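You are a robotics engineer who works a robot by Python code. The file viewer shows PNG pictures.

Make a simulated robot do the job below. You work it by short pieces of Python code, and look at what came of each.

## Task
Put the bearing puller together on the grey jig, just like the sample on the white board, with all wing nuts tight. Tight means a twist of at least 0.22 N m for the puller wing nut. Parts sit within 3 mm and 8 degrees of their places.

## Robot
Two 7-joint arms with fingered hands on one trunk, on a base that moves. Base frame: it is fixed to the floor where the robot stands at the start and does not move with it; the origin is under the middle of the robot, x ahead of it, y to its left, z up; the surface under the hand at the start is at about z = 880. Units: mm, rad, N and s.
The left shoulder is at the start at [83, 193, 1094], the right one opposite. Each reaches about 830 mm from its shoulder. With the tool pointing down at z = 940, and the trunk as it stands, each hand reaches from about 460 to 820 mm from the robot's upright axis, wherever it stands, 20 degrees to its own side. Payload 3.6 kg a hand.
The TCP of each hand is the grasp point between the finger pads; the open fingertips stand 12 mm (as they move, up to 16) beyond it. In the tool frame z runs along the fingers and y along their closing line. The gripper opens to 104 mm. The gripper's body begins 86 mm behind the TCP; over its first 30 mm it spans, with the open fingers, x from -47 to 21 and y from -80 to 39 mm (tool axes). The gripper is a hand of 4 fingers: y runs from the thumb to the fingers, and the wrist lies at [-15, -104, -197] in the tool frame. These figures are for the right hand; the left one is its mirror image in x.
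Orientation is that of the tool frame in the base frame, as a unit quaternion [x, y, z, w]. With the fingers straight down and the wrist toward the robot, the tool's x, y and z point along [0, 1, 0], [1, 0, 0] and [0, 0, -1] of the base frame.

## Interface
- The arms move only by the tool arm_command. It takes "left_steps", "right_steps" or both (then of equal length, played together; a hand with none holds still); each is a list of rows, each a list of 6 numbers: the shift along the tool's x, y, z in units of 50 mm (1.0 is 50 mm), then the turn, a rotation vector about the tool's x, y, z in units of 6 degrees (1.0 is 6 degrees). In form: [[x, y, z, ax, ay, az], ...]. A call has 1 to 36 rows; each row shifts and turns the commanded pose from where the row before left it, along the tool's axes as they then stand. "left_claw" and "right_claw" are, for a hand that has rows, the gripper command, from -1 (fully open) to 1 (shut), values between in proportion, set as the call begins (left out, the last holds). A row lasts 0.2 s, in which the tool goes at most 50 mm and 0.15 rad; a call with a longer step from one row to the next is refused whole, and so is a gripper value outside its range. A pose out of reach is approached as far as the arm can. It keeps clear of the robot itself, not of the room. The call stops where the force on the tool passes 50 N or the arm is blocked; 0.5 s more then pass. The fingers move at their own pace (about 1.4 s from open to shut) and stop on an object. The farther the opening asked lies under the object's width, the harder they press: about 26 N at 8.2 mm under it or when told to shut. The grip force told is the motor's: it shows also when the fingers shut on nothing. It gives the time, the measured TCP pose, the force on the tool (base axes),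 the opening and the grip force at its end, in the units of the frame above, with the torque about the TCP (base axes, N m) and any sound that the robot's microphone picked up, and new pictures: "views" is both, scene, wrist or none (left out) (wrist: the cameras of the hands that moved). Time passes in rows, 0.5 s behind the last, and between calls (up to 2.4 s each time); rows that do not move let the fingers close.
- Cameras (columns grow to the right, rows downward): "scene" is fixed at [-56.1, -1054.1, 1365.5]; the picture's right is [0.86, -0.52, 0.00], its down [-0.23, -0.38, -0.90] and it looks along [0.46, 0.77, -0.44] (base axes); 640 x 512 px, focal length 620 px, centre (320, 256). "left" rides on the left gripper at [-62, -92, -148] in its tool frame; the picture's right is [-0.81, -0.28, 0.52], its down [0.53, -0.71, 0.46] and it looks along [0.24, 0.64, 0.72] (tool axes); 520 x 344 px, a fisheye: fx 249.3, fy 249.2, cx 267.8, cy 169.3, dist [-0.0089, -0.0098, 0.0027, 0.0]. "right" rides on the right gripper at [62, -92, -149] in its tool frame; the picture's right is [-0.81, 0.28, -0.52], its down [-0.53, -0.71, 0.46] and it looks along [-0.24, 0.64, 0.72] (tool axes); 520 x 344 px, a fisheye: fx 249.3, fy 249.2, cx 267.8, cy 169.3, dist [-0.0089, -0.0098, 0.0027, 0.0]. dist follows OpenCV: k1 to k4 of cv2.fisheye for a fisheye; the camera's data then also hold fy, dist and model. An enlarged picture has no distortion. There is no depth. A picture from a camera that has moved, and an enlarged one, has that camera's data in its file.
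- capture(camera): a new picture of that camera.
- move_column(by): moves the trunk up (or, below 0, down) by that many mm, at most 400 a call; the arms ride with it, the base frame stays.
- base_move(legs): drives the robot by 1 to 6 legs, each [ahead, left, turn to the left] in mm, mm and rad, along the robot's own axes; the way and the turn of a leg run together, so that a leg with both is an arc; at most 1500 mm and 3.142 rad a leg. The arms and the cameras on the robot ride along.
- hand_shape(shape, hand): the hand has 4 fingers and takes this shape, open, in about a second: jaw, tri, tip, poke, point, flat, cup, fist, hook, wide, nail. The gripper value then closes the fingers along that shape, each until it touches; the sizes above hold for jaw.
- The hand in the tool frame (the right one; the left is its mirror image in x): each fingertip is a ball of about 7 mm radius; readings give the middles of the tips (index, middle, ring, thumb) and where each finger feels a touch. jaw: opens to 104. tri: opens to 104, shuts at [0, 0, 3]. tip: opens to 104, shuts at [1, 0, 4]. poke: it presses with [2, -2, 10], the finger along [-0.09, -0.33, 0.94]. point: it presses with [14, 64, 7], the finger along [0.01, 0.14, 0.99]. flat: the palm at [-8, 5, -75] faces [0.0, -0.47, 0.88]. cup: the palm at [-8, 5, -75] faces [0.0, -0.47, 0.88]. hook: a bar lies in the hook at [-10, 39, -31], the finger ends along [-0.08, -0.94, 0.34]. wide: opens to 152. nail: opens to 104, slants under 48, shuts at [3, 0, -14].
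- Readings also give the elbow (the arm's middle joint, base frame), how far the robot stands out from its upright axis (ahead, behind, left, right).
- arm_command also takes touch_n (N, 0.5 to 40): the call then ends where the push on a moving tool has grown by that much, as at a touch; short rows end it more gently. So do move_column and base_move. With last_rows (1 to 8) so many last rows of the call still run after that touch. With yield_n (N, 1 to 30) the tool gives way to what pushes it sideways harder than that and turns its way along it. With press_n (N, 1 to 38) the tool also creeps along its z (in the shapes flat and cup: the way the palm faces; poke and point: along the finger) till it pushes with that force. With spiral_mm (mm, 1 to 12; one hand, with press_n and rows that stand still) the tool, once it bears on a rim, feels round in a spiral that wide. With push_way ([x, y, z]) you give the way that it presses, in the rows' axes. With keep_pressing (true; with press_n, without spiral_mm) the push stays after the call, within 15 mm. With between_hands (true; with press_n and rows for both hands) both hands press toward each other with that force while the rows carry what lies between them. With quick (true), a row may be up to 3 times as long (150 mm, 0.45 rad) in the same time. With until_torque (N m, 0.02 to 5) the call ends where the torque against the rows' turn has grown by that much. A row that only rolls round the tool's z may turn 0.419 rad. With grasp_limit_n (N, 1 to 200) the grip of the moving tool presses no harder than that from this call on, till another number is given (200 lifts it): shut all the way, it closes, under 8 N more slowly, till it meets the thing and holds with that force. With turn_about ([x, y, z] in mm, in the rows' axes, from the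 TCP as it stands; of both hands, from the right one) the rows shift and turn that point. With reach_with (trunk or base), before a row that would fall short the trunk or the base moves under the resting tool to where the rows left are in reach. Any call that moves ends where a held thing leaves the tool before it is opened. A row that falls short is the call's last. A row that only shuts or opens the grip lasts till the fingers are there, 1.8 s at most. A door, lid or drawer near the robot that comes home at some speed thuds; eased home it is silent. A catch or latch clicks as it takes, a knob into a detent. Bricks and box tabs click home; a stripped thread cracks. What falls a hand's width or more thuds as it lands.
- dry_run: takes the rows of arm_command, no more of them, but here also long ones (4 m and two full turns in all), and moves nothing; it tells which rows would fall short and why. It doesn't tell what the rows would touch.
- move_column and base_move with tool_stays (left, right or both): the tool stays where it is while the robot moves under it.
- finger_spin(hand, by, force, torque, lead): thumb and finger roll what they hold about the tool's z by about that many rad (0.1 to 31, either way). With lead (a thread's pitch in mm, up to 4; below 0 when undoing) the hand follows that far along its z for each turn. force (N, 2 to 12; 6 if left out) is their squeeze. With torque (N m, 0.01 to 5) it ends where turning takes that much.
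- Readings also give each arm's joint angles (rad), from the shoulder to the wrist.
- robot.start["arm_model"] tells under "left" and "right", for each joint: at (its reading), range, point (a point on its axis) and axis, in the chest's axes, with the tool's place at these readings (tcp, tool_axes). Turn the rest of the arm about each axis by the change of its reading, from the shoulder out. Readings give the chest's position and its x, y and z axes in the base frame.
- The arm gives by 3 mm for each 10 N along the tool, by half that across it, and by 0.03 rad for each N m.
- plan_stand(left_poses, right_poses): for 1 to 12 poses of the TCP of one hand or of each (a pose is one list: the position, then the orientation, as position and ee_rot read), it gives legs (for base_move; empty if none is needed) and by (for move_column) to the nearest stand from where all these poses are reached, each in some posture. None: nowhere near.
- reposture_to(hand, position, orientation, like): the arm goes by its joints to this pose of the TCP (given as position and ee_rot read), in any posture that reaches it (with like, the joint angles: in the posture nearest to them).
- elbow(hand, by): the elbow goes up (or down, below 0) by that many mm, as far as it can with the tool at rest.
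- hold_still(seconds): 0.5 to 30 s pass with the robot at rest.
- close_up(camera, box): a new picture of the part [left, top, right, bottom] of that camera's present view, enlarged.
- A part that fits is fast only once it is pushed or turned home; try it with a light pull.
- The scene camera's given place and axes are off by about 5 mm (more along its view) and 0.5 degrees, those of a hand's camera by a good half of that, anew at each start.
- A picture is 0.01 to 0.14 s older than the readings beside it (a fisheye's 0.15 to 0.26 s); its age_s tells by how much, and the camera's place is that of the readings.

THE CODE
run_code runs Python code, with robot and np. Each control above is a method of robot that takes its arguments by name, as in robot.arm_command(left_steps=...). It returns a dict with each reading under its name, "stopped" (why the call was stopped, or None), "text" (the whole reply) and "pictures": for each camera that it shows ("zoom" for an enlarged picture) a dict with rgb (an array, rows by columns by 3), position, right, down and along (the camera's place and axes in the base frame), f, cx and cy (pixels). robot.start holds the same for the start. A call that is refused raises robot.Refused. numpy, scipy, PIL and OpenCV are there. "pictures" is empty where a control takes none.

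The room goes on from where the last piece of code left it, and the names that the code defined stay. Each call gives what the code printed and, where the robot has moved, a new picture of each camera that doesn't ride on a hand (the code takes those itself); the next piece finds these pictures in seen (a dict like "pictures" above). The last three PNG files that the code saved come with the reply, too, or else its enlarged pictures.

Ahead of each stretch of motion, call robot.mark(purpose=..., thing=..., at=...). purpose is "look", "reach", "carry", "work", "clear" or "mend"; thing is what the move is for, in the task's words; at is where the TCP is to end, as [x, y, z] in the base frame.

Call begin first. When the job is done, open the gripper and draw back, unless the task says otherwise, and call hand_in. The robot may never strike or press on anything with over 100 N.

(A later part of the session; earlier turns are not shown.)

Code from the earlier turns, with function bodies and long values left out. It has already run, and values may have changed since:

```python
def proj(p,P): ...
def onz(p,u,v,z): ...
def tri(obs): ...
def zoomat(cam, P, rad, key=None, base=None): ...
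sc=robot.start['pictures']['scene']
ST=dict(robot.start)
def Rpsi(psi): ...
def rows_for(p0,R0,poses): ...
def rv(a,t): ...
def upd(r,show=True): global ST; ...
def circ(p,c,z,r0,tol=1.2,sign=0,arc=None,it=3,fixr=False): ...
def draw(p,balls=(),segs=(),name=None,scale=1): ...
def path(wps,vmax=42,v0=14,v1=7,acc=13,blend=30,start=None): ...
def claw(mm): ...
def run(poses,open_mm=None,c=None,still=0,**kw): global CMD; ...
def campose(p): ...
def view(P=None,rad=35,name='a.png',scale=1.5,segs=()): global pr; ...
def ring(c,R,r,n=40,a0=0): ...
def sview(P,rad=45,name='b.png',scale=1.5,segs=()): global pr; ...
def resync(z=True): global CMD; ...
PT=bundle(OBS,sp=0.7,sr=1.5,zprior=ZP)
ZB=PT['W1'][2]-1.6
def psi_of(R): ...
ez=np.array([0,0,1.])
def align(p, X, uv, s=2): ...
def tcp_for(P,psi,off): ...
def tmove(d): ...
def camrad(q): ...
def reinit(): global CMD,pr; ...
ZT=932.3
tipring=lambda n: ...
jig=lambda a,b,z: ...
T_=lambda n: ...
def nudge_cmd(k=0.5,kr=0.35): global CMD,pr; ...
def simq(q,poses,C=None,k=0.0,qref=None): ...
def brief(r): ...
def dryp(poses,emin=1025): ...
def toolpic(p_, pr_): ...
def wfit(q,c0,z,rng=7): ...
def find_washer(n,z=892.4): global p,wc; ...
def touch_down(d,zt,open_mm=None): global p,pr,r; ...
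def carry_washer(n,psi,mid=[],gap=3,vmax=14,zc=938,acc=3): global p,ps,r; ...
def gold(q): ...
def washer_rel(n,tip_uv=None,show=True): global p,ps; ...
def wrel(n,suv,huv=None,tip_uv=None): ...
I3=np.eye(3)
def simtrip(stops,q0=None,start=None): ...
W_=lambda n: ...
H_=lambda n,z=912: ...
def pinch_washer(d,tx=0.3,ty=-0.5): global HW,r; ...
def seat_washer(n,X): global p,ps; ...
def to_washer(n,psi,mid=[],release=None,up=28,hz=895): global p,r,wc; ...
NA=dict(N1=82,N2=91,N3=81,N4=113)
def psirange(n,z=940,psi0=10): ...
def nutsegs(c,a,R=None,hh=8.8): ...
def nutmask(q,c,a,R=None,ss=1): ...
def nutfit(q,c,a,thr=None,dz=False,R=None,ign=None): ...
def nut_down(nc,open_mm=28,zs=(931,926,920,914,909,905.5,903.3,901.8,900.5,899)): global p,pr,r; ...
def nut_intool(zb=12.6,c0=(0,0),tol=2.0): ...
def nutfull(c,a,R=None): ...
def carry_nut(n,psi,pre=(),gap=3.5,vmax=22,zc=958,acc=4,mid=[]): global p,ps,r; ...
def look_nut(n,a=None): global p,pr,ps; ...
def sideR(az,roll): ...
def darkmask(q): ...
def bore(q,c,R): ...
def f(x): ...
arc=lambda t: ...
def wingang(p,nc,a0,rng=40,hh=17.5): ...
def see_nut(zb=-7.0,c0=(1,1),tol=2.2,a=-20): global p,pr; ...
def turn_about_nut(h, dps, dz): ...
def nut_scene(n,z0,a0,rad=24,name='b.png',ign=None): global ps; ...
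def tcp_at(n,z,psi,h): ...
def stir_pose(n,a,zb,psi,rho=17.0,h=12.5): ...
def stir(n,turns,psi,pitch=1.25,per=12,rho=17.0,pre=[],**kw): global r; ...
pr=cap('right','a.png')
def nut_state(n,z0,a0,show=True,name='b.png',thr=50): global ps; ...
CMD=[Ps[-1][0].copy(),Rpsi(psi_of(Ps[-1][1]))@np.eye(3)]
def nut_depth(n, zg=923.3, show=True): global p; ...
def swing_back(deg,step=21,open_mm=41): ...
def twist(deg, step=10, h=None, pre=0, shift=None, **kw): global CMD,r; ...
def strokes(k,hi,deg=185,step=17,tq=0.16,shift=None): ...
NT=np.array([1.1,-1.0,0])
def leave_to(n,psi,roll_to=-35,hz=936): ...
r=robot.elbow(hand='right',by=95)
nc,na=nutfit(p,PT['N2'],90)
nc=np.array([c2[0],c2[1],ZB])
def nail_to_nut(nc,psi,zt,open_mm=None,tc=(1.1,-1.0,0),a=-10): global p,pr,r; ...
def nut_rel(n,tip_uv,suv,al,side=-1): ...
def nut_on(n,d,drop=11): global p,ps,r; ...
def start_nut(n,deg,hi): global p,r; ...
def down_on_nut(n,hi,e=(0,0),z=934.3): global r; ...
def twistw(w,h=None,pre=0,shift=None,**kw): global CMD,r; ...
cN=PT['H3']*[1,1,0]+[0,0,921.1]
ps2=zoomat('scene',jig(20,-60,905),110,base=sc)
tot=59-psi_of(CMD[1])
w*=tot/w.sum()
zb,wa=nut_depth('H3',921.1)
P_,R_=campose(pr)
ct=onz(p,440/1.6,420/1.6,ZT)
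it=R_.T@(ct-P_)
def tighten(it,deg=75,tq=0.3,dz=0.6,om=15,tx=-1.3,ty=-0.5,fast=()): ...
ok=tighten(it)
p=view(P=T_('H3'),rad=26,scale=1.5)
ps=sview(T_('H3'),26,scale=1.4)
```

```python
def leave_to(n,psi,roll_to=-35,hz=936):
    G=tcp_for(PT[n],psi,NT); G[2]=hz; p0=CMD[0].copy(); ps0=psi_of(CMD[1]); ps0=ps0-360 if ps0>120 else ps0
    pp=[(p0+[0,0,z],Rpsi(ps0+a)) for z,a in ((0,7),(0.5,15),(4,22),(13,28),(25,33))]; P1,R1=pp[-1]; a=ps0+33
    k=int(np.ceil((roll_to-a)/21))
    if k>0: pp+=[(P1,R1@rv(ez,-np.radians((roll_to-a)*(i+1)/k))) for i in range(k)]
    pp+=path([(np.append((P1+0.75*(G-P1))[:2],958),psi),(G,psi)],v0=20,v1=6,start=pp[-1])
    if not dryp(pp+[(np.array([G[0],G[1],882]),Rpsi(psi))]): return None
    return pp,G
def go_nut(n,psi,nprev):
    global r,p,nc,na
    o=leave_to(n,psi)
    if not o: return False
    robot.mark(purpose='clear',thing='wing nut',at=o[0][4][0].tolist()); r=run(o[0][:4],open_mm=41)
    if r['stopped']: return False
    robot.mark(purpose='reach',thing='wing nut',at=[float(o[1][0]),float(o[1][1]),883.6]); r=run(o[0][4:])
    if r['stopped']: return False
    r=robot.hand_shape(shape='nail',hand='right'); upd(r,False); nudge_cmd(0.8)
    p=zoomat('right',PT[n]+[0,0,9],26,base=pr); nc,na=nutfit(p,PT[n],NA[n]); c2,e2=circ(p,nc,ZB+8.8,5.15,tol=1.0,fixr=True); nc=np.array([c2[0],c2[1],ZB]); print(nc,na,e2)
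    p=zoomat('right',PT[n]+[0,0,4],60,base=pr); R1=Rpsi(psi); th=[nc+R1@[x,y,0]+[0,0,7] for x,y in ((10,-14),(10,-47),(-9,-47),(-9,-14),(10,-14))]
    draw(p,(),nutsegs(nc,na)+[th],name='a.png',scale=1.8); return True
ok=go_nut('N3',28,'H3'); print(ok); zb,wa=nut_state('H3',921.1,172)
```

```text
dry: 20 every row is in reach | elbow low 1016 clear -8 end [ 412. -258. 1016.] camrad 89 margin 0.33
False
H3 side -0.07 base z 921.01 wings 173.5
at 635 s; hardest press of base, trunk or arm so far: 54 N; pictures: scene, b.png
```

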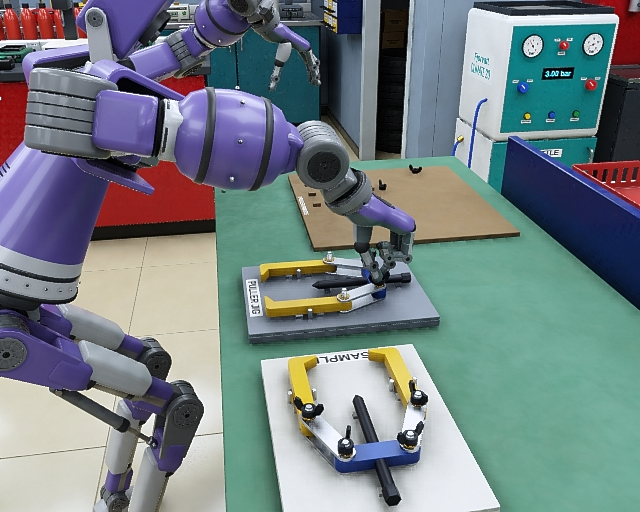

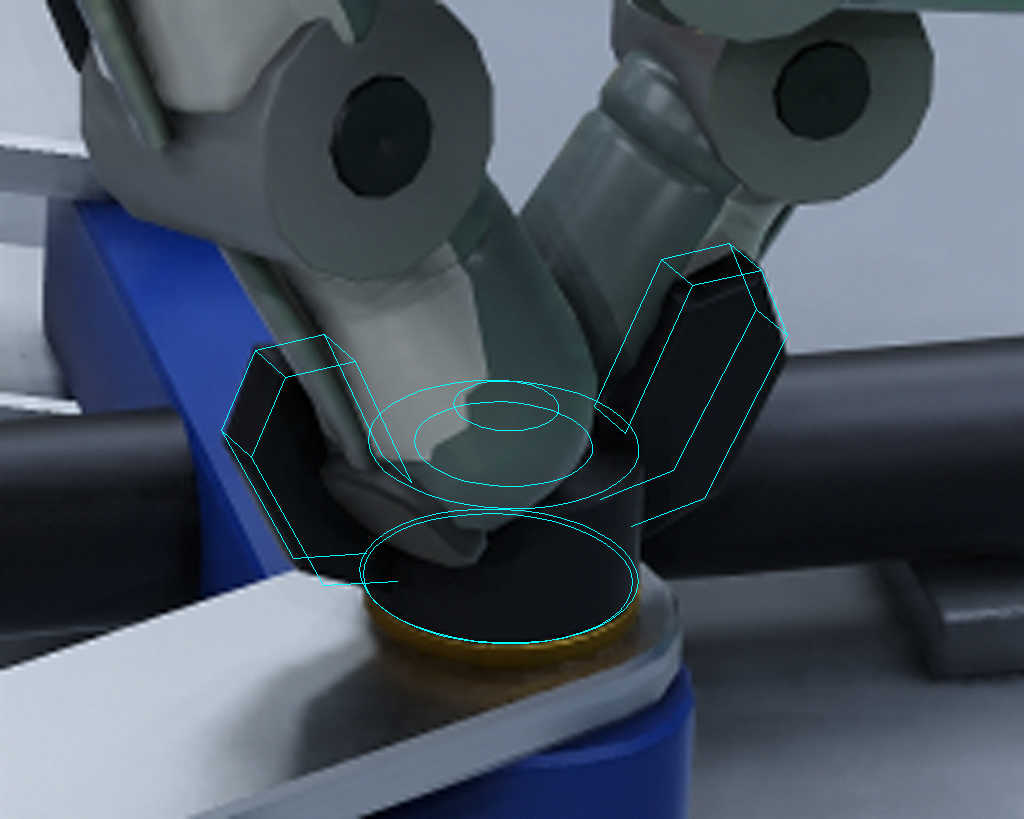

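```python
def leave_pp(n,psi,hz=936,unw=33,zc=958):
    G=tcp_for(PT[n],psi,NT); G[2]=hz; p0=CMD[0].copy(); ps0=psi_of(CMD[1])
    pp=[(p0+[0,0,z],Rpsi(ps0+a*unw/33)) for z,a in ((0,7),(0.5,15),(4,22),(13,28),(25,33))]; P1,R1=pp[-1]
    return pp+path([(np.append((P1+0.75*(G-P1))[:2],zc),psi),(G,psi)],v0=20,v1=6,start=pp[-1]),G
pp,G=leave_pp('N3',28); o=simq(ST['right_joint angles'],pp)
for (P,R),(q,el) in zip(pp,o): print(P.round(),el.round(),q.round(2))
print(robot.dry_run(right_steps=rows_for(CMD[0],CMD[1],pp))['text'])
```

```text
[ 432. -402.  936.] [  63. -309. 1181.] [ 1.66  2.23 -1.29  1.89  2.05 -0.77 -0.39]
[ 432. -402.  936.] [  67. -315. 1166.] [ 1.73  2.19 -1.31  1.83  2.12 -0.87 -0.59]
[ 432. -402.  940.] [  73. -320. 1156.] [ 1.78  2.16 -1.31  1.77  2.17 -0.97 -0.73]
[ 432. -402.  949.] [  80. -325. 1150.] [ 1.8   2.13 -1.29  1.71  2.21 -1.07 -0.84]
[ 432. -402.  961.] [  87. -328. 1148.] [ 1.81  2.1  -1.25  1.66  2.24 -1.16 -0.92]
[ 444. -387.  961.] [  91. -329. 1149.] [ 1.8   2.09 -1.23  1.71  2.22 -1.13 -0.86]
[ 464. -361.  960.] [ 100. -332. 1150.] [ 1.77  2.06 -1.19  1.79  2.18 -1.08 -0.76]
[ 488. -327.  960.] [ 116. -337. 1150.] [ 1.73  2.01 -1.13  1.86  2.11 -1.03 -0.63]
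[ 513. -294.  960.] [ 137. -343. 1147.] [ 1.69  1.94 -1.07  1.92  2.03 -1.   -0.48]
[ 538. -261.  959.] [ 163. -349. 1139.] [ 1.65  1.85 -0.99  1.97  1.93 -1.   -0.32]
[ 562. -228.  959.] [ 195. -353. 1125.] [ 1.63  1.74 -0.92  1.99  1.81 -1.03 -0.17]
[ 587. -195.  959.] [ 233. -352. 1105.] [ 1.63  1.6  -0.87  1.99  1.68 -1.09 -0.03]
[ 612. -162.  958.] [ 273. -345. 1085.] [ 1.66  1.45 -0.85  1.98  1.57 -1.17  0.07]
[ 636. -129.  958.] [ 313. -332. 1068.] [ 1.7   1.3  -0.86  1.95  1.47 -1.24  0.15]
[661. -96. 954.] [ 350. -313. 1056.] [ 1.74  1.16 -0.89  1.9   1.38 -1.28  0.21]
[685. -64. 946.] [ 383. -291. 1046.] [ 1.77  1.04 -0.92  1.84  1.3  -1.3   0.26]
[703. -39. 940.] [ 405. -271. 1041.] [ 1.79  0.94 -0.95  1.77  1.25 -1.31  0.28]
[714. -24. 937.] [ 418. -259. 1038.] [ 1.8   0.88 -0.97  1.73  1.22 -1.31  0.29]
[718. -20. 936.] [ 421. -255. 1038.] [ 1.81  0.87 -0.98  1.72  1.21 -1.31  0.29]
every row is in reach
right fingertips at the last pose, as now bent (base frame): [[728.0, -18.0, 933.0], [723.0, -32.0, 983.0], [728.0, -48.0, 991.0], [718.0, -35.0, 934.0]]
at 635 s; hardest press of base, trunk or arm so far: 54 N; pictures: scene
```

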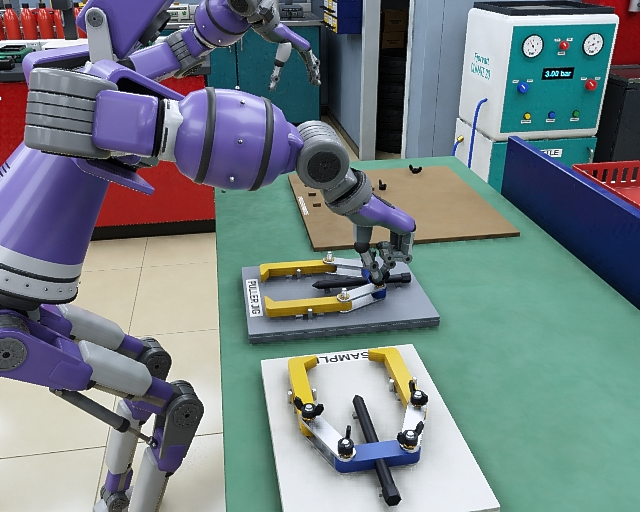

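```python
def go_nut(n,psi,hz=962,emin=1085):
    global r,p,nc,na
    pp,G=leave_pp(n,psi,hz=hz,zc=968)
    if not dryp(pp,emin=1040): return False
    robot.mark(purpose='clear',thing='wing nut',at=pp[4][0].tolist()); r=run(pp[:4],open_mm=41)
    if r['stopped']: return False
    robot.mark(purpose='reach',thing='wing nut',at=[float(G[0]),float(G[1]),883.6]); r=run(pp[4:])
    if r['stopped']: return False
    r=robot.hand_shape(shape='nail',hand='right'); upd(r,False)
    low=simq(ST['right_joint angles'],[(np.array([G[0],G[1],882]),Rpsi(psi))])[-1][1][2]; print('elbow at the pick would be',low)
    if low<1040: r=robot.elbow(hand='right',by=float(1075-low)); upd(r,False); brief(r); reinit()
    else: nudge_cmd(0.8)
    p=zoomat('right',PT[n]+[0,0,9],26,base=pr); nc,na=nutfit(p,PT[n],NA[n]); c2,e2=circ(p,nc,ZB+8.8,5.15,tol=1.0,fixr=True); nc=np.array([c2[0],c2[1],ZB]); print(nc,na,e2)
    p=zoomat('right',PT[n]+[-15,-8,4],55,base=pr); R1=Rpsi(psi); th=[nc+R1@[x,y,0]+[0,0,7] for x,y in ((9,-14),(9,-47),(-9,-47),(-9,-14),(9,-14))]
    draw(p,(),nutsegs(nc,na)+[th],name='a.png',scale=1.8); return True
ok=go_nut('N3',28); print(ok); zb,wa=nut_state('H3',921.1,172)
```

```text
dry: 19 every row is in reach | elbow low 1047 clear 7 end [ 427. -252. 1047.] camrad 90 margin 0.33
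t 636.2 pos [ 433.5 -403.   949.4] psi 19.63 err [ 1.01 -0.71  0.56] [ -6.2  -5.4 -11.3] F [0.5, -0.1, -0.2] T [0.01, 0.0, -0.01] open 43.1 grip 0.1 elbow z 1155.2 stop None
  tips [-0.1, 28.2, 4.1] [1.1, -30.9, 3.8] q [1.799, 2.131, -1.285, 1.714, 2.208, -1.056, -0.836]
t 639.5 pos [723.1 -22.4 961.1] psi 27.23 err [ 5.2 -2.9 -0.9] [ -4.8   7.5 -13.5] F [0.7, 0.5, -0.3] T [0.02, -0.03, 0.0] open 42.5 grip 0.1 elbow z 1044.0 stop None
  tips [-0.1, 28.2, 4.1] [1.3, -28.9, 3.3] q [1.843, 0.834, -0.93, 1.677, 1.215, -1.384, 0.278]
elbow at the pick would be 1010.7580921964259
t 641.6 pos [724.3 -21.6 960.5] psi 27.23 err [ 6.4 -2.1 -1.5] [ -5.1   3.1 -13.5] F [-0.7, -0.3, 0.3] T [0.0, 0.01, -0.01] open 91.9 grip 0.0 elbow z 1109.9 stop None
  tips [0.1, 58.1, 1.5] [-1.1, -59.7, 1.0] q [2.211, 0.929, -1.454, 1.679, 1.417, -1.127, 0.349]
reinit [724.3 -21.6 960.5] [722.26 -22.   960.76] 27.223901903995234 [-0.   -0.01 -1.  ]
[716.46 -18.04 890.86] 78.16286931928597 0.02152596514263916
True
H3 side 0.11 base z 920.87 wings 171.9
at 643 s; hardest press of base, trunk or arm so far: 54 N; pictures: scene, a.png, b.png
```

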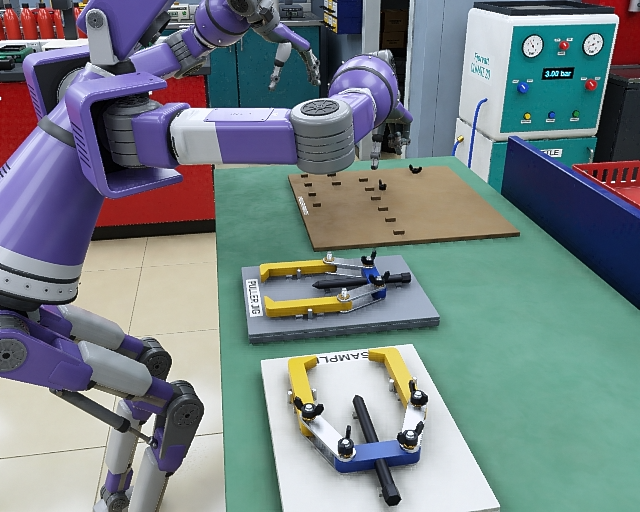

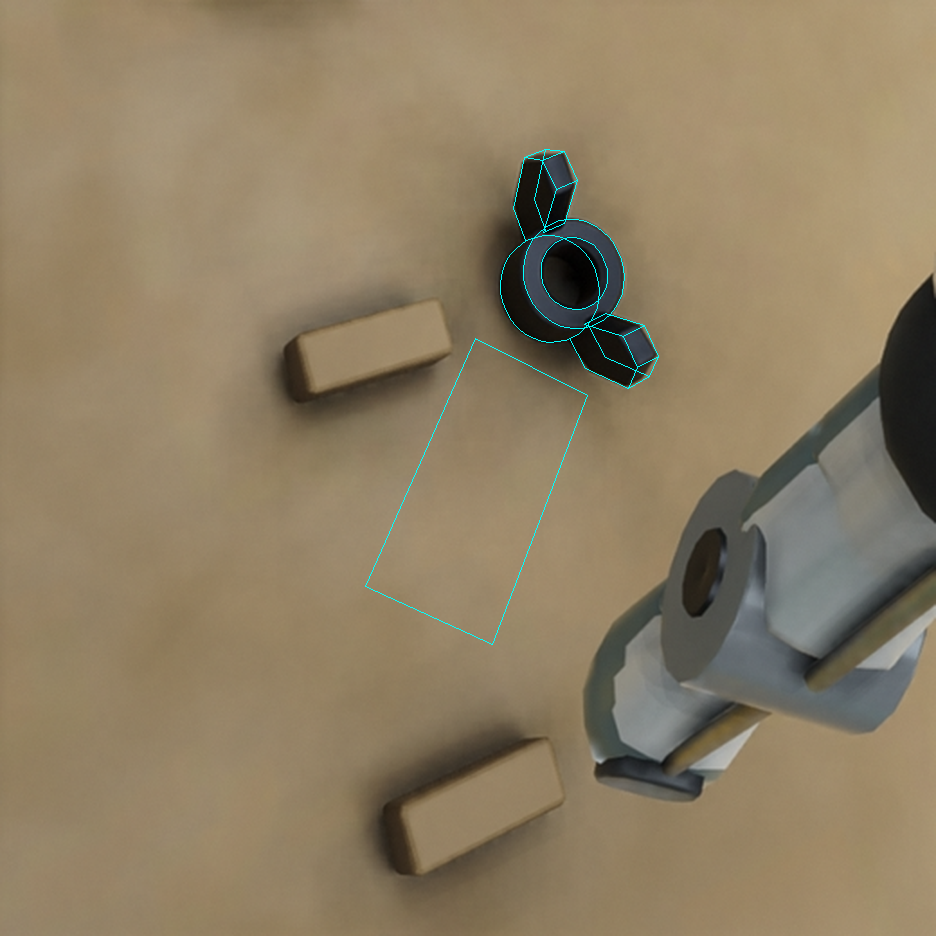

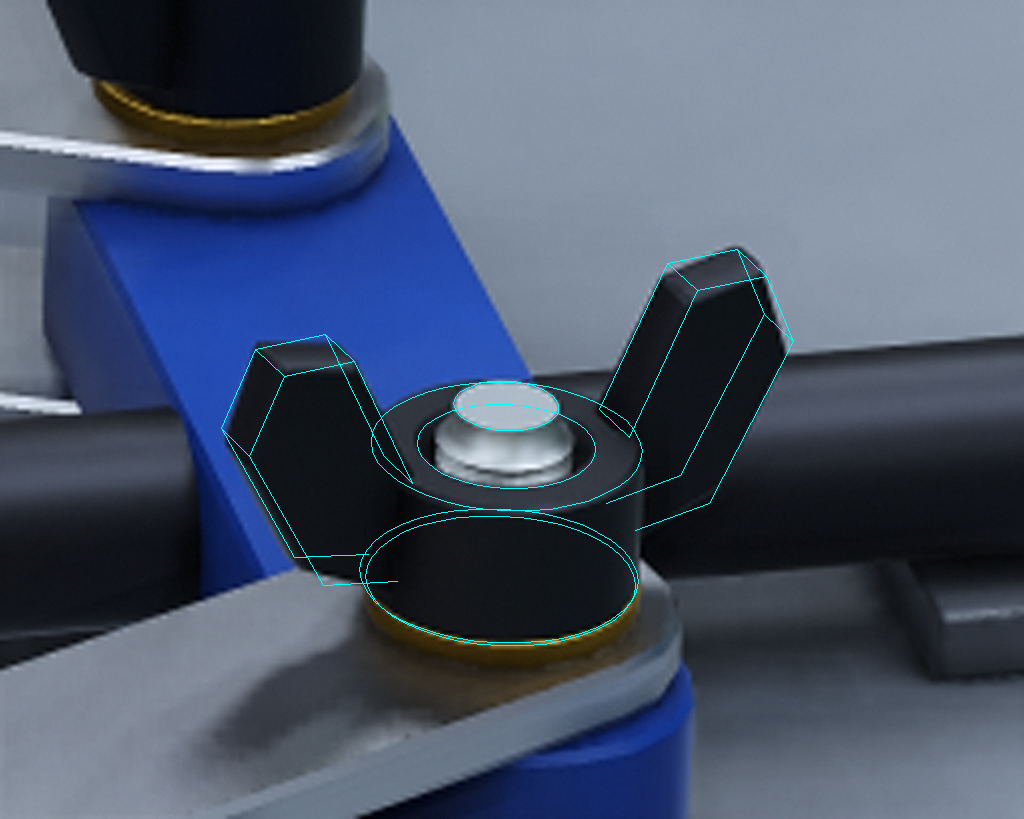

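```python
def nut_descend(nc,psi,a):
    global r,pr
    P_,R_=campose(pr); P1=(P_+CMD[0])/2; G=CMD[0]+(nc-P_)*[1,1,0]-(Rpsi(psi)@NT)*[1,1,0]
    pp=path([(np.array([G[0],G[1],CMD[0][2]-15]),psi),(np.array([G[0],G[1],900]),psi)],vmax=16,v0=6,v1=5,acc=5,blend=8)
    if not dryp(pp): return None
    r=run(pp,open_mm=26,still=1)
    if r['stopped']: return None
    nudge_cmd(0.7); P_,R_=campose(pr); p=zoomat('right',nc+[0,0,9],24,base=pr); c2,e2=circ(p,nc,ZB+8.8,5.15,tol=2.0,fixr=True); c3,e3=circ(p,c2,ZB+8.8,7.6,tol=0.8,fixr=True)
    print('second look',c2,e2,c3,e3,R_.T@(c2[:3]-P_))
    if e2>0.08 or np.linalg.norm(c2[:2]-nc[:2])>3: draw(p,(),nutsegs(np.append(c2[:2],ZB),na),name='a.png',scale=1.5); return None
    return nail_to_nut(np.append(c2[:2],ZB),psi,883.6,a=a)
h=nut_descend(nc,28,-40); print(h)
```

```text
dry: 6 every row is in reach | elbow low 1086 clear 61 end [ 413. -268. 1086.] camrad 85 margin 0.77
t 647.3 pos [717.7 -19.2 900.4] psi 27.99 err [-1.18 -0.86  0.4 ] [-1.4 -6.2 -0.1] F [-0.4, 0.2, -0.6] T [0.01, 0.0, 0.0] open 26.5 grip 0.1 elbow z 1087.9 stop None
  tips [1.4, 18.9, -13.7] [1.6, -22.3, -15.4] q [2.098, 0.955, -1.503, 1.733, 1.312, -0.991, 0.386]
second look [715.64 -18.93 899.66   5.15] 0.10287885838920996 [715.7  -19.08 899.66   7.6 ] 0.10845989986720284 [ 1.22 -0.14  0.05]
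None
at 647 s; hardest press of base, trunk or arm so far: 54 N; pictures: scene, a.png
```

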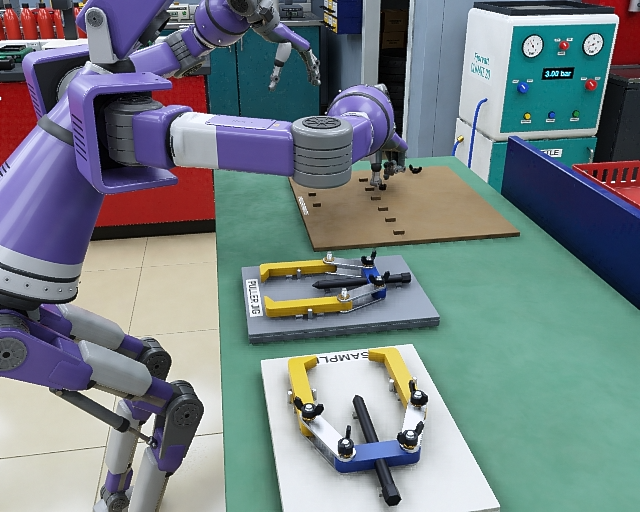

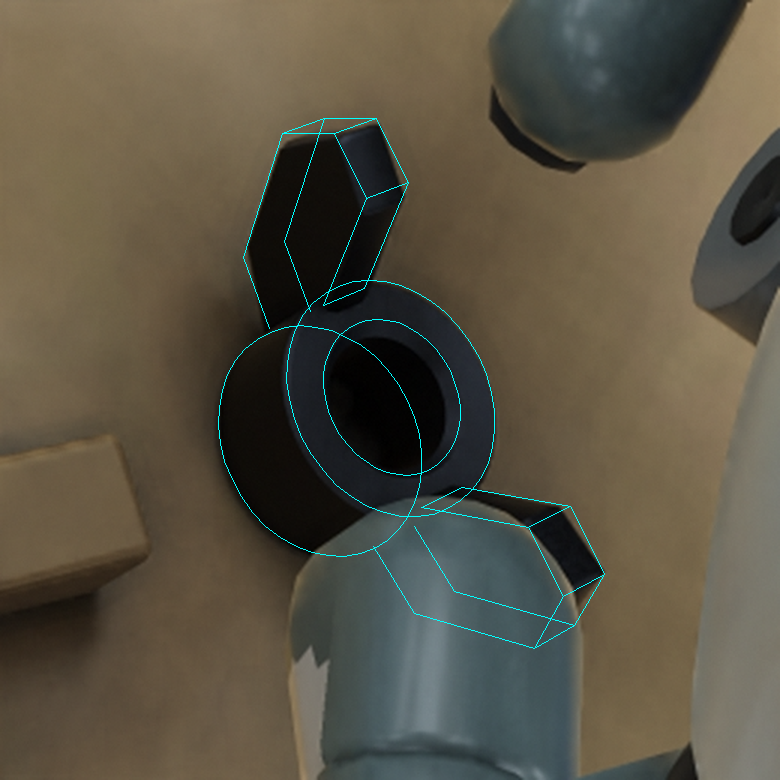

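```python
h=nail_to_nut(np.array([715.64,-19.0,ZB]),28,883.6,a=-40); print(h)
```

```text
dry: 8 every row is in reach | elbow low 1080 clear 55 end [ 413. -269. 1080.] camrad 84 margin 0.79
t 649.3 pos [718.7 -18.3 882.3] psi 28.25 err [0.42 0.46 2.7 ] [ 1.7 -1.   4.4] F [-0.9, -0.5, 0.7] T [-0.01, 0.01, 0.01] open 27.0 grip 0.0 elbow z 1081.2 stop stopped in row 7 (right hand): the force on the tool changed by as much as was asked; the commanded pose now lies on the row's line, as far along as the tool got
  tips [1.9, 20.4, -13.7] [1.8, -21.5, -14.9] q [2.061, 0.948, -1.508, 1.717, 1.297, -0.963, 0.386]
nut in tool 1.06 -1.88 0.28 | 0.73 -0.57 0.16
[ 1.06 -1.88 -7.  ]
at 649 s; hardest press of base, trunk or arm so far: 54 N; pictures: scene, a.png
```

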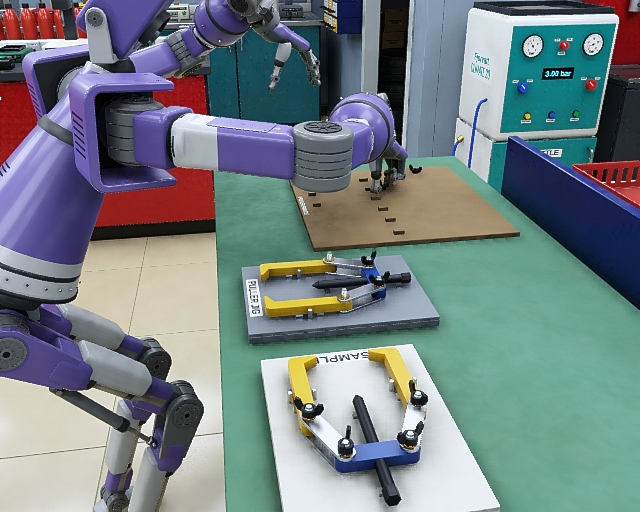

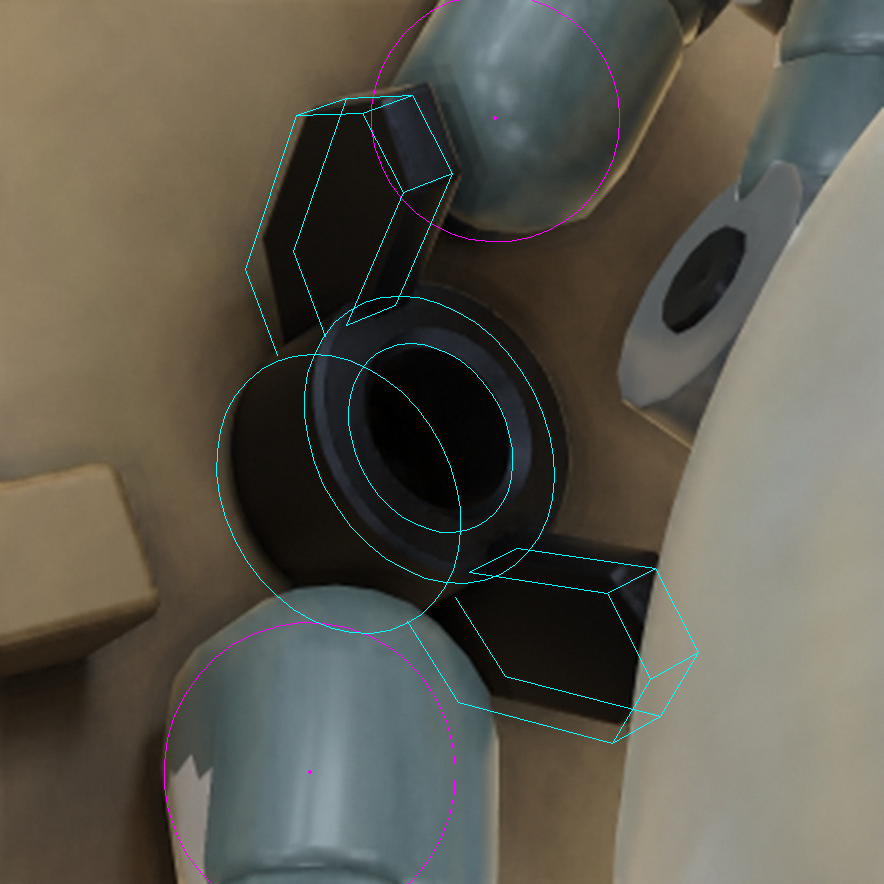

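```python
G=tmove((-0.8,0,0)); robot.mark(purpose='reach',thing='wing nut',at=G.tolist())
r=run([(G,CMD[1])],c=1,still=1,grasp_limit_n=3,press_n=2.5); resync()
for i in range(2):
    if r['right_finger_force']<1.8: r=run([],c=1,still=2)
h=see_nut(a=-40,c0=(1.4,0.4),tol=1.0)
```

```text
t 650.6 pos [718.2 -18.6 882.6] psi 28.25 err [-0.45  0.87  0.3 ] [ 1.7 -1.   4.4] F [0.8, -0.5, 2.9] T [0.04, -0.01, -0.02] open 12.3 grip 2.9 elbow z 1081.8 stop None
  tips [3.3, 11.8, -14.6] [3.2, -15.0, -15.2] q [2.061, 0.951, -1.508, 1.721, 1.295, -0.962, 0.384]
   right_touch : [[4.8, 9.5, -10.4], None, None, [0.7, -8.8, -14.9]]
nut in tool 0.45 -0.39 0.07 | 0.51 -0.54 0.11
at 651 s; hardest press of base, trunk or arm so far: 54 N; pictures: scene, a.png
```

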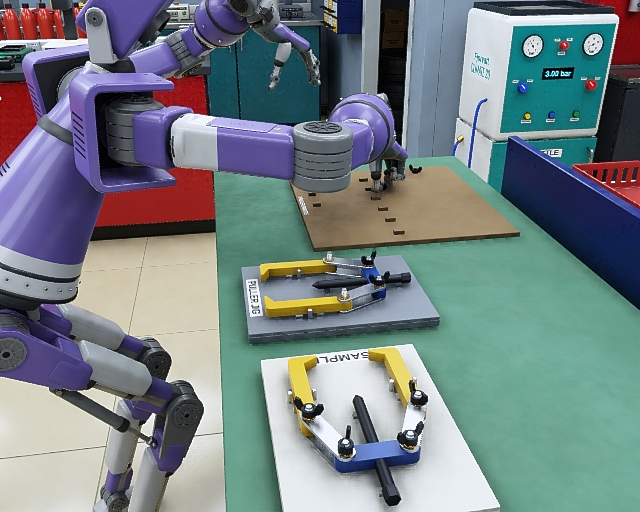

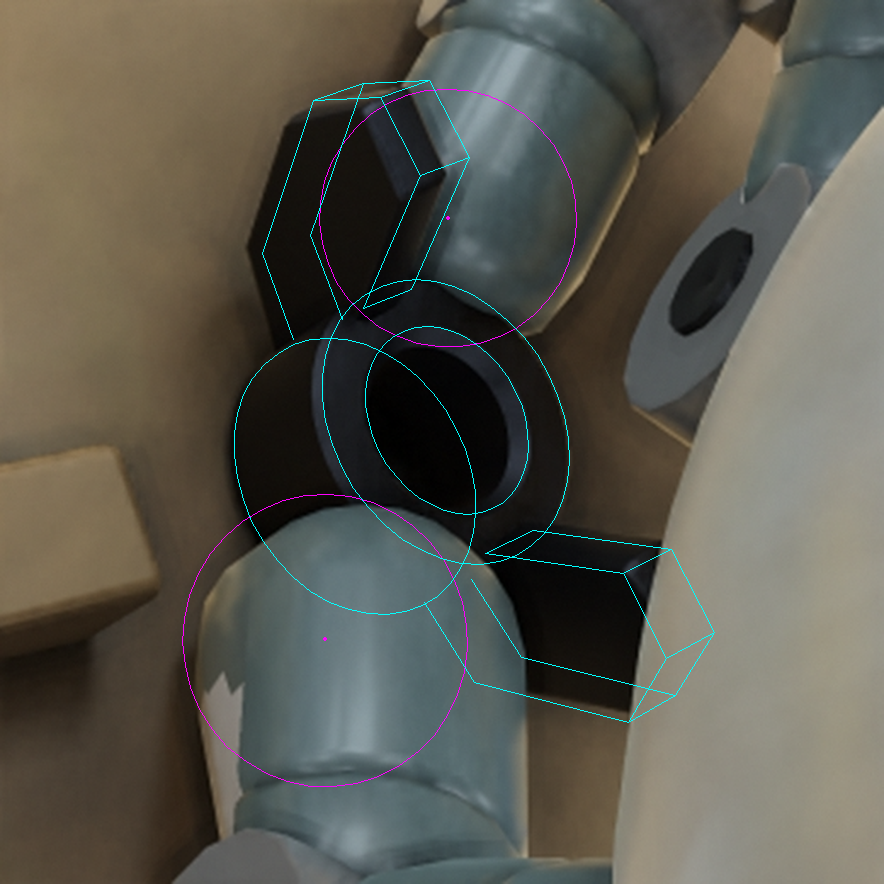

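```python
robot.mark(purpose='carry',thing='wing nut',at=[float(PT['H4'][0]),float(PT['H4'][1]),919.5])
p0=CMD[0].copy(); r=run([(p0+[0,0,z],CMD[1]) for z in (2,5,10,15,18)],still=1); h=see_nut(a=-34,c0=(0.6,0.4),tol=1.2)
q=toolpic(p,pr); draw(q,(),nutfull((h[0],-h[1],7),-34),name='a.png',scale=1.7)
P_,R_=campose(pr); ps=sview(P_+[0,0,14],28,scale=1.2)
```

```text
t 652.0 pos [718.2 -19.2 900.4] psi 28.25 err [-0.45  0.27 -0.2 ] [ 1.7 -1.   4.4] F [0.0, -0.2, -0.4] T [-0.02, 0.03, 0.04] open 11.5 grip 2.8 elbow z 1088.6 stop None
  tips [3.3, 11.8, -14.6] [3.2, -15.0, -15.2] q [2.086, 0.949, -1.489, 1.721, 1.321, -0.998, 0.377]
   right_touch : [[4.0, 6.6, -13.7], None, None, [1.9, -7.5, -14.7]]
nut in tool 0.93 0.17 0.06 | 0.94 -0.12 0.17
campose [718.25 -18.59 900.03]
at 652 s; hardest press of base, trunk or arm so far: 54 N; pictures: scene, a.png, b.png
```

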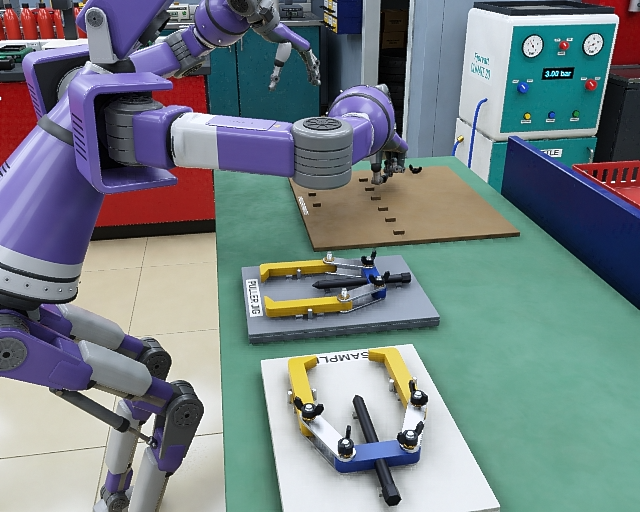

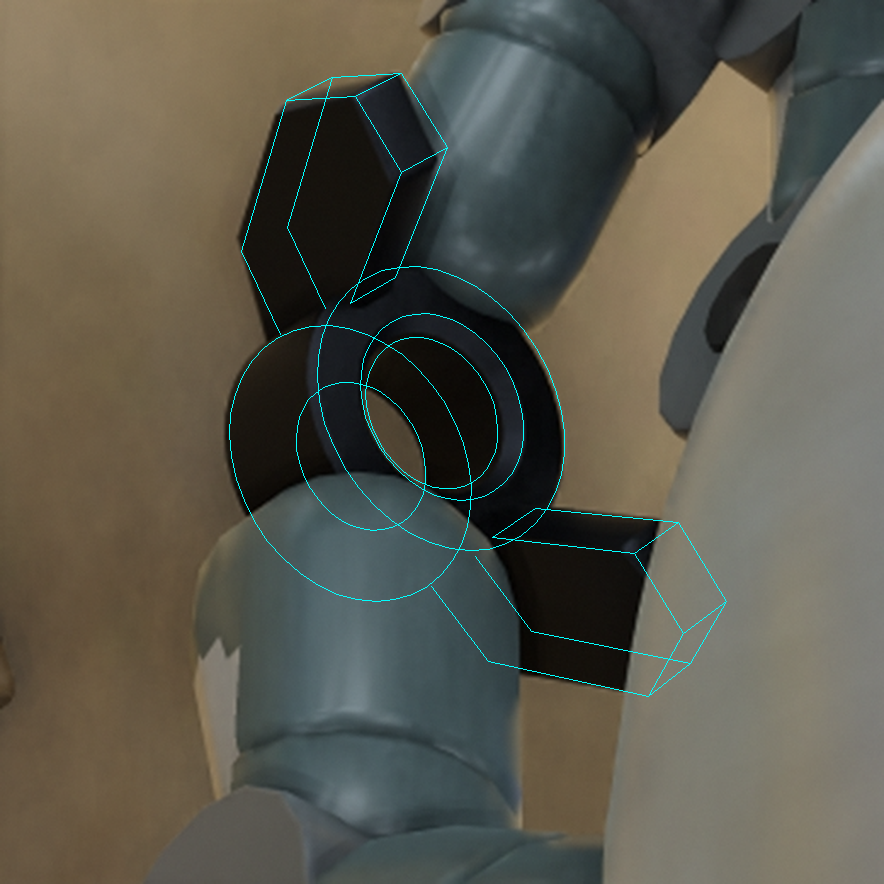

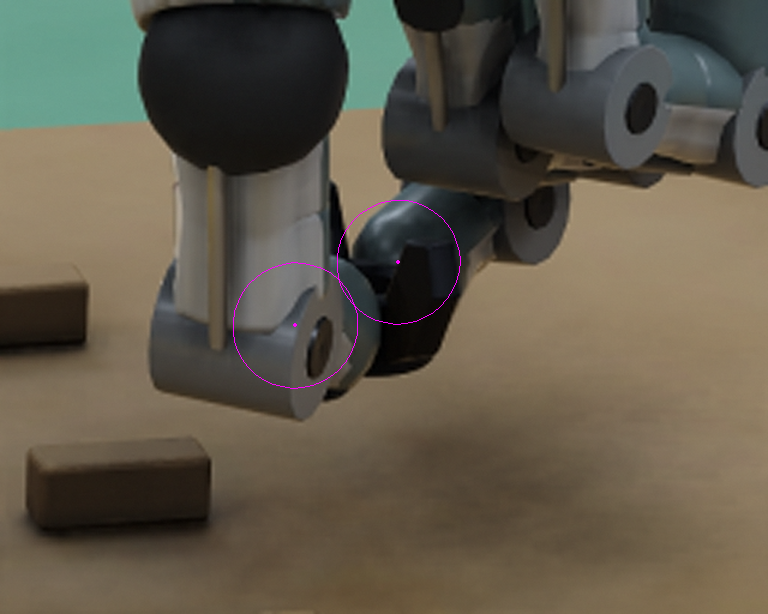

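```python
HN=np.array([0.95,0.1,-6.8])
ok=carry_nut('H4',26,zc=948,vmax=27,acc=4.5,gap=4.5); print(ok)
```

```text
dry: 28 every row is in reach | elbow low 1075 clear 64 end [  42. -309. 1075.] camrad 66 margin 0.33
t 657.9 pos [ 365.4 -411.5  928.9] psi 26.09 err [ 0.56 -0.22 -1.1 ] [-0.6  2.8  1.5] F [0.1, 0.3, -0.2] T [0.01, -0.01, -0.01] open 11.4 grip 3.0 elbow z 1082.7 stop None
  tips [3.7, 12.0, -14.0] [3.2, -15.0, -15.2] q [2.239, 2.227, -1.491, 1.696, 2.059, -1.354, -0.972]
   right_mean force : [-0.33, -0.22, -0.08]
   right_touch : [[4.3, 7.1, -13.8], None, None, [1.8, -8.6, -15.0]]
campose [ 364.   -412.53  929.21]
True
at 658 s; hardest press of base, trunk or arm so far: 54 N; pictures: scene, b.png, a.png
```

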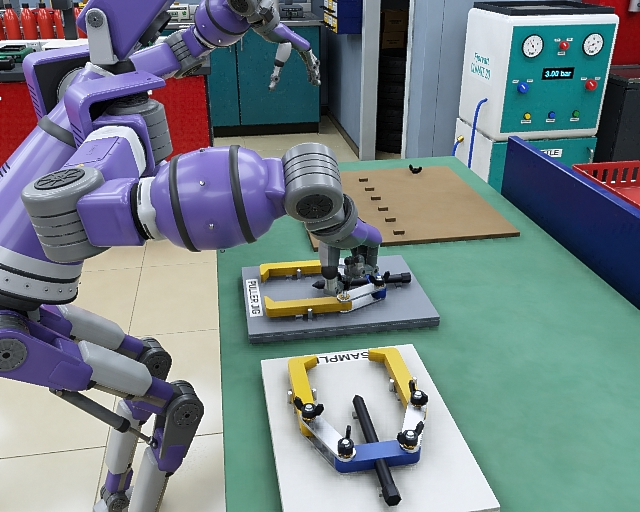

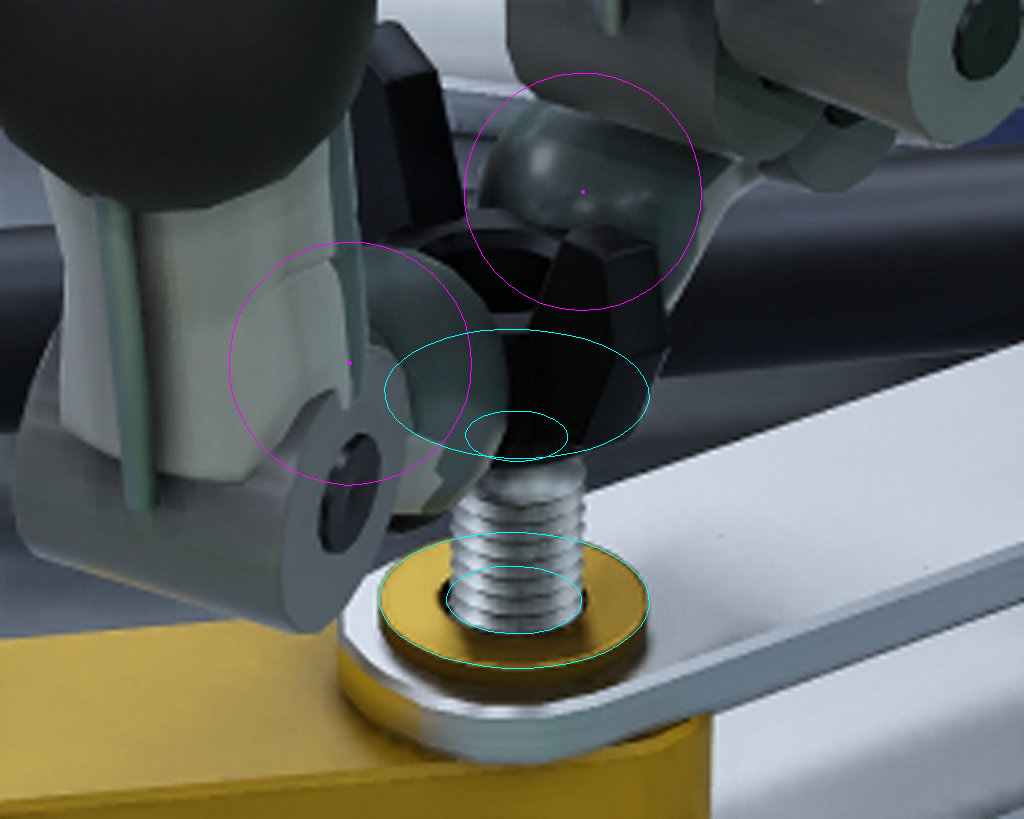

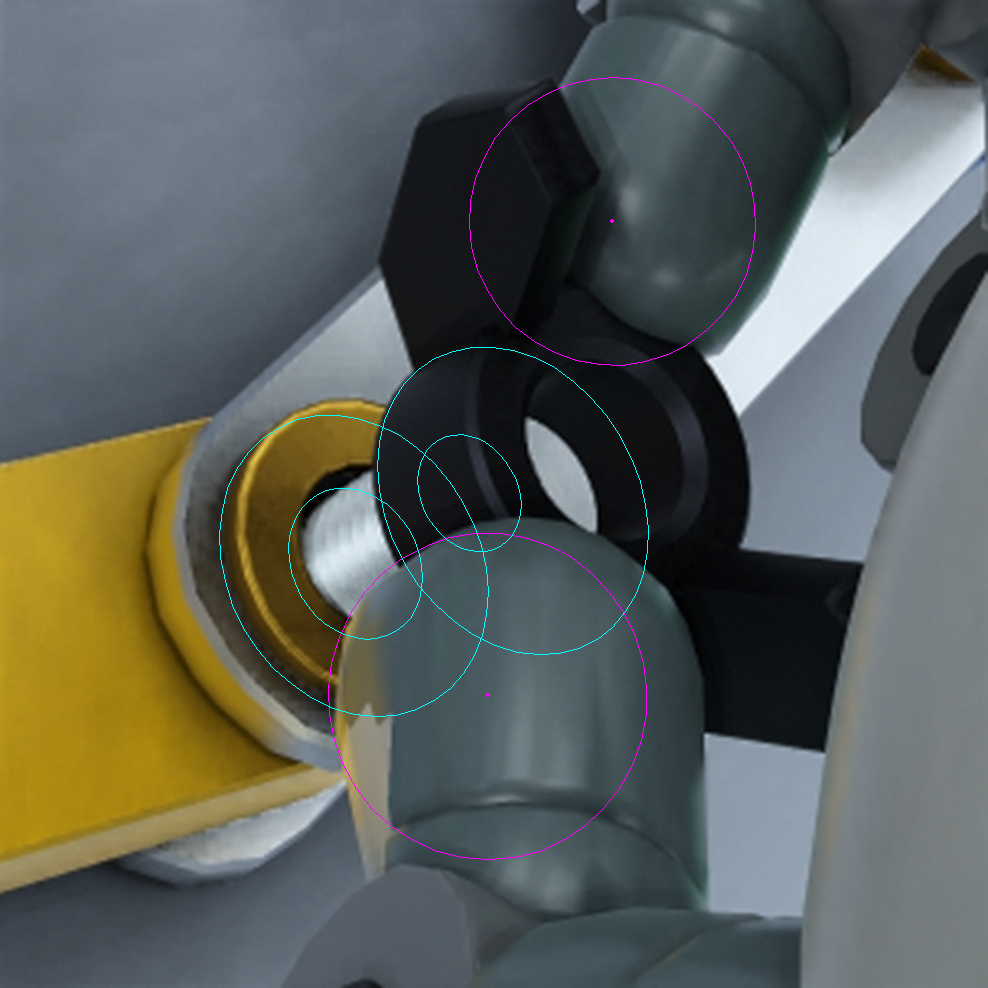

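```python
def nut_rel2(n,tip_uv,suv,al):
    P_,R_=campose(pr); c=P_+R_@HN; a=psi_of(R_)+90+al; pa,e=align(p,T_(n),tip_uv,1.9); V=c+[0,0,8.8]
    X,res=tri([(pa,*proj(p,V)),(ps,*((np.array(suv)+.5)/1.6-.5))]); c1=c+X-V; print('nut base rel tip',(c1-T_(n)).round(2),np.round(res,2),'align',e)
    draw(ps,(),nutsegs(c1,a)+[tipring(n)],name='b.png',scale=1.6); draw(pa,(),nutsegs(c1,a)+[tipring(n),ring(PT[n]*[1,1,0]+[0,0,921.2],I3,4.0)],name='a.png',scale=1.9); return c1-T_(n)
d=nut_rel2('H4',(484,480),(503,272),-34)
```

```text
nut base rel tip [-1.9  -1.28  3.4 ] [0.07 0.07] align [-0.74 -0.07 -0.58]
at 658 s; hardest press of base, trunk or arm so far: 54 N; pictures: b.png, a.png
```

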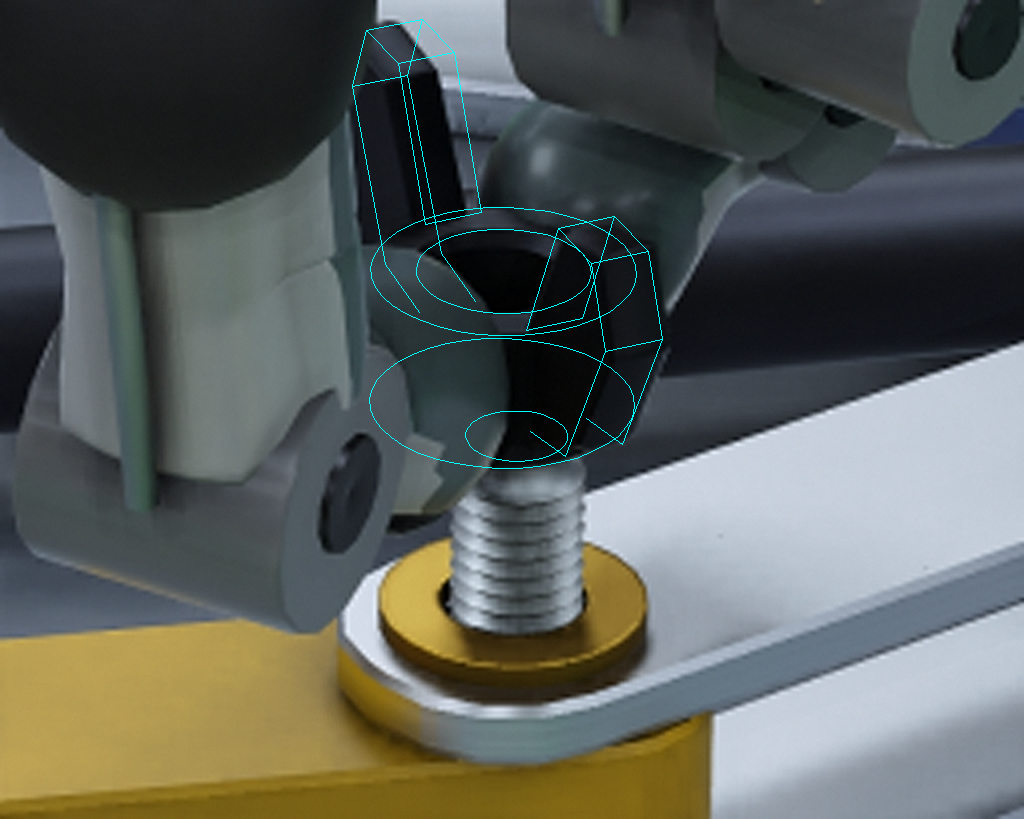

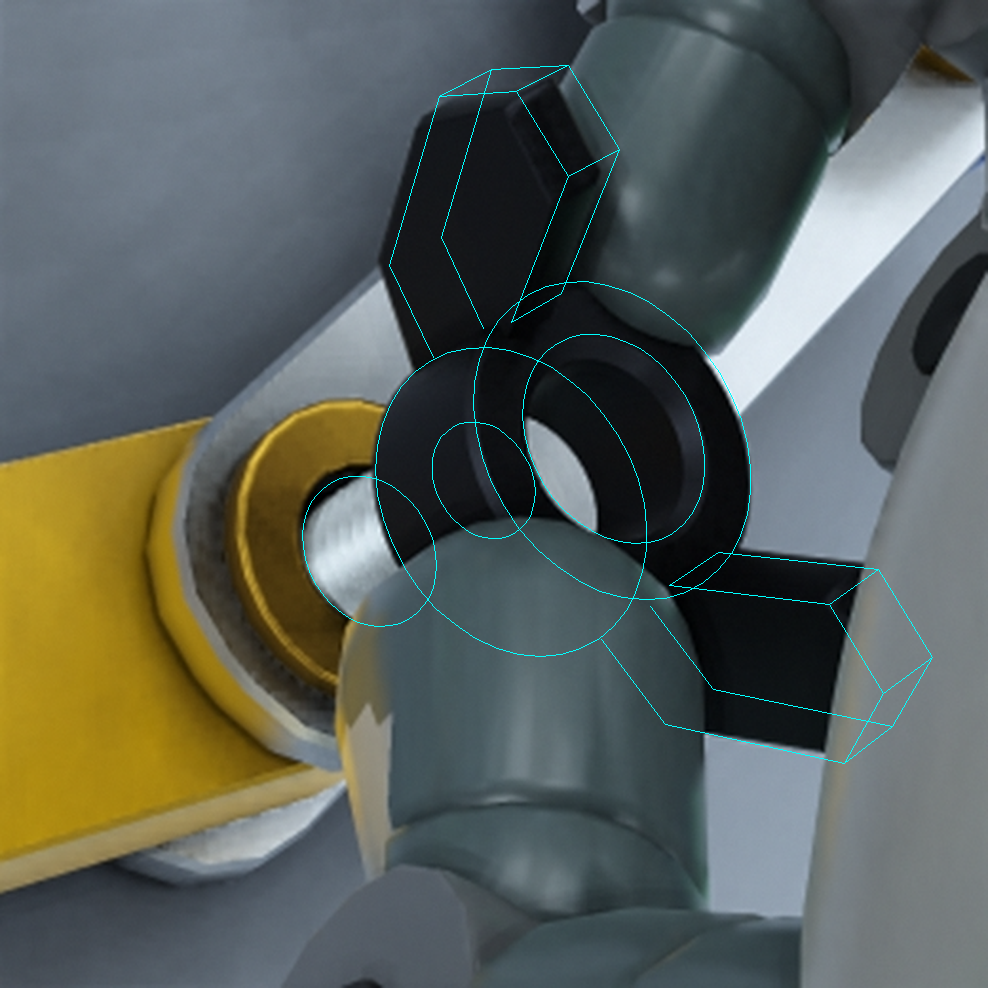

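```python
def nut_on(n,d,gap):
    global r,p,ps
    G=CMD[0]+[d[0],d[1],0]; R0=Rpsi(psi_of(CMD[1])); pp=[(G-[0,0,z],R0) for z in [0,0.8]+list(np.arange(2.5,gap+4.5,2.0))+list(np.arange(gap+5,gap+10,0.9))]
    if not dryp(pp): return
    robot.mark(purpose='carry',thing='wing nut',at=(G-[0,0,gap+6]).tolist())
    r=run(pp,touch_n=1.5)
    if r['stopped']: resync()
    print('went down',G[2]-CMD[0][2]); look_nut(n)
nut_on('H4',(1.8,1.3),3.4)
```

```text
dry: 11 every row is in reach | elbow low 1078 clear 103 end [  41. -309. 1079.] camrad 68 margin 0.33
t 660.6 pos [ 367.2 -411.5  917.6] psi 26.09 err [ 0.56 -1.52  0.5 ] [-0.6  2.8  1.5] F [0.1, -0.3, 0.0] T [0.03, -0.01, -0.01] open 11.1 grip 2.7 elbow z 1081.8 stop stopped in row 11 (right hand): the force on the tool changed by as much as was asked; the commanded pose now lies on the row's line, as far along as the tool got
  tips [3.7, 12.0, -14.0] [3.2, -15.0, -15.2] q [2.243, 2.229, -1.525, 1.705, 2.056, -1.325, -0.979]
   right_touch : [[3.7, 7.1, -13.7], None, None, [2.9, -8.2, -14.1]]
went down 12.400000000000205
campose [ 366.83 -411.07  918.36]
at 661 s; hardest press of base, trunk or arm so far: 54 N; pictures: scene, b.png, a.png
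```

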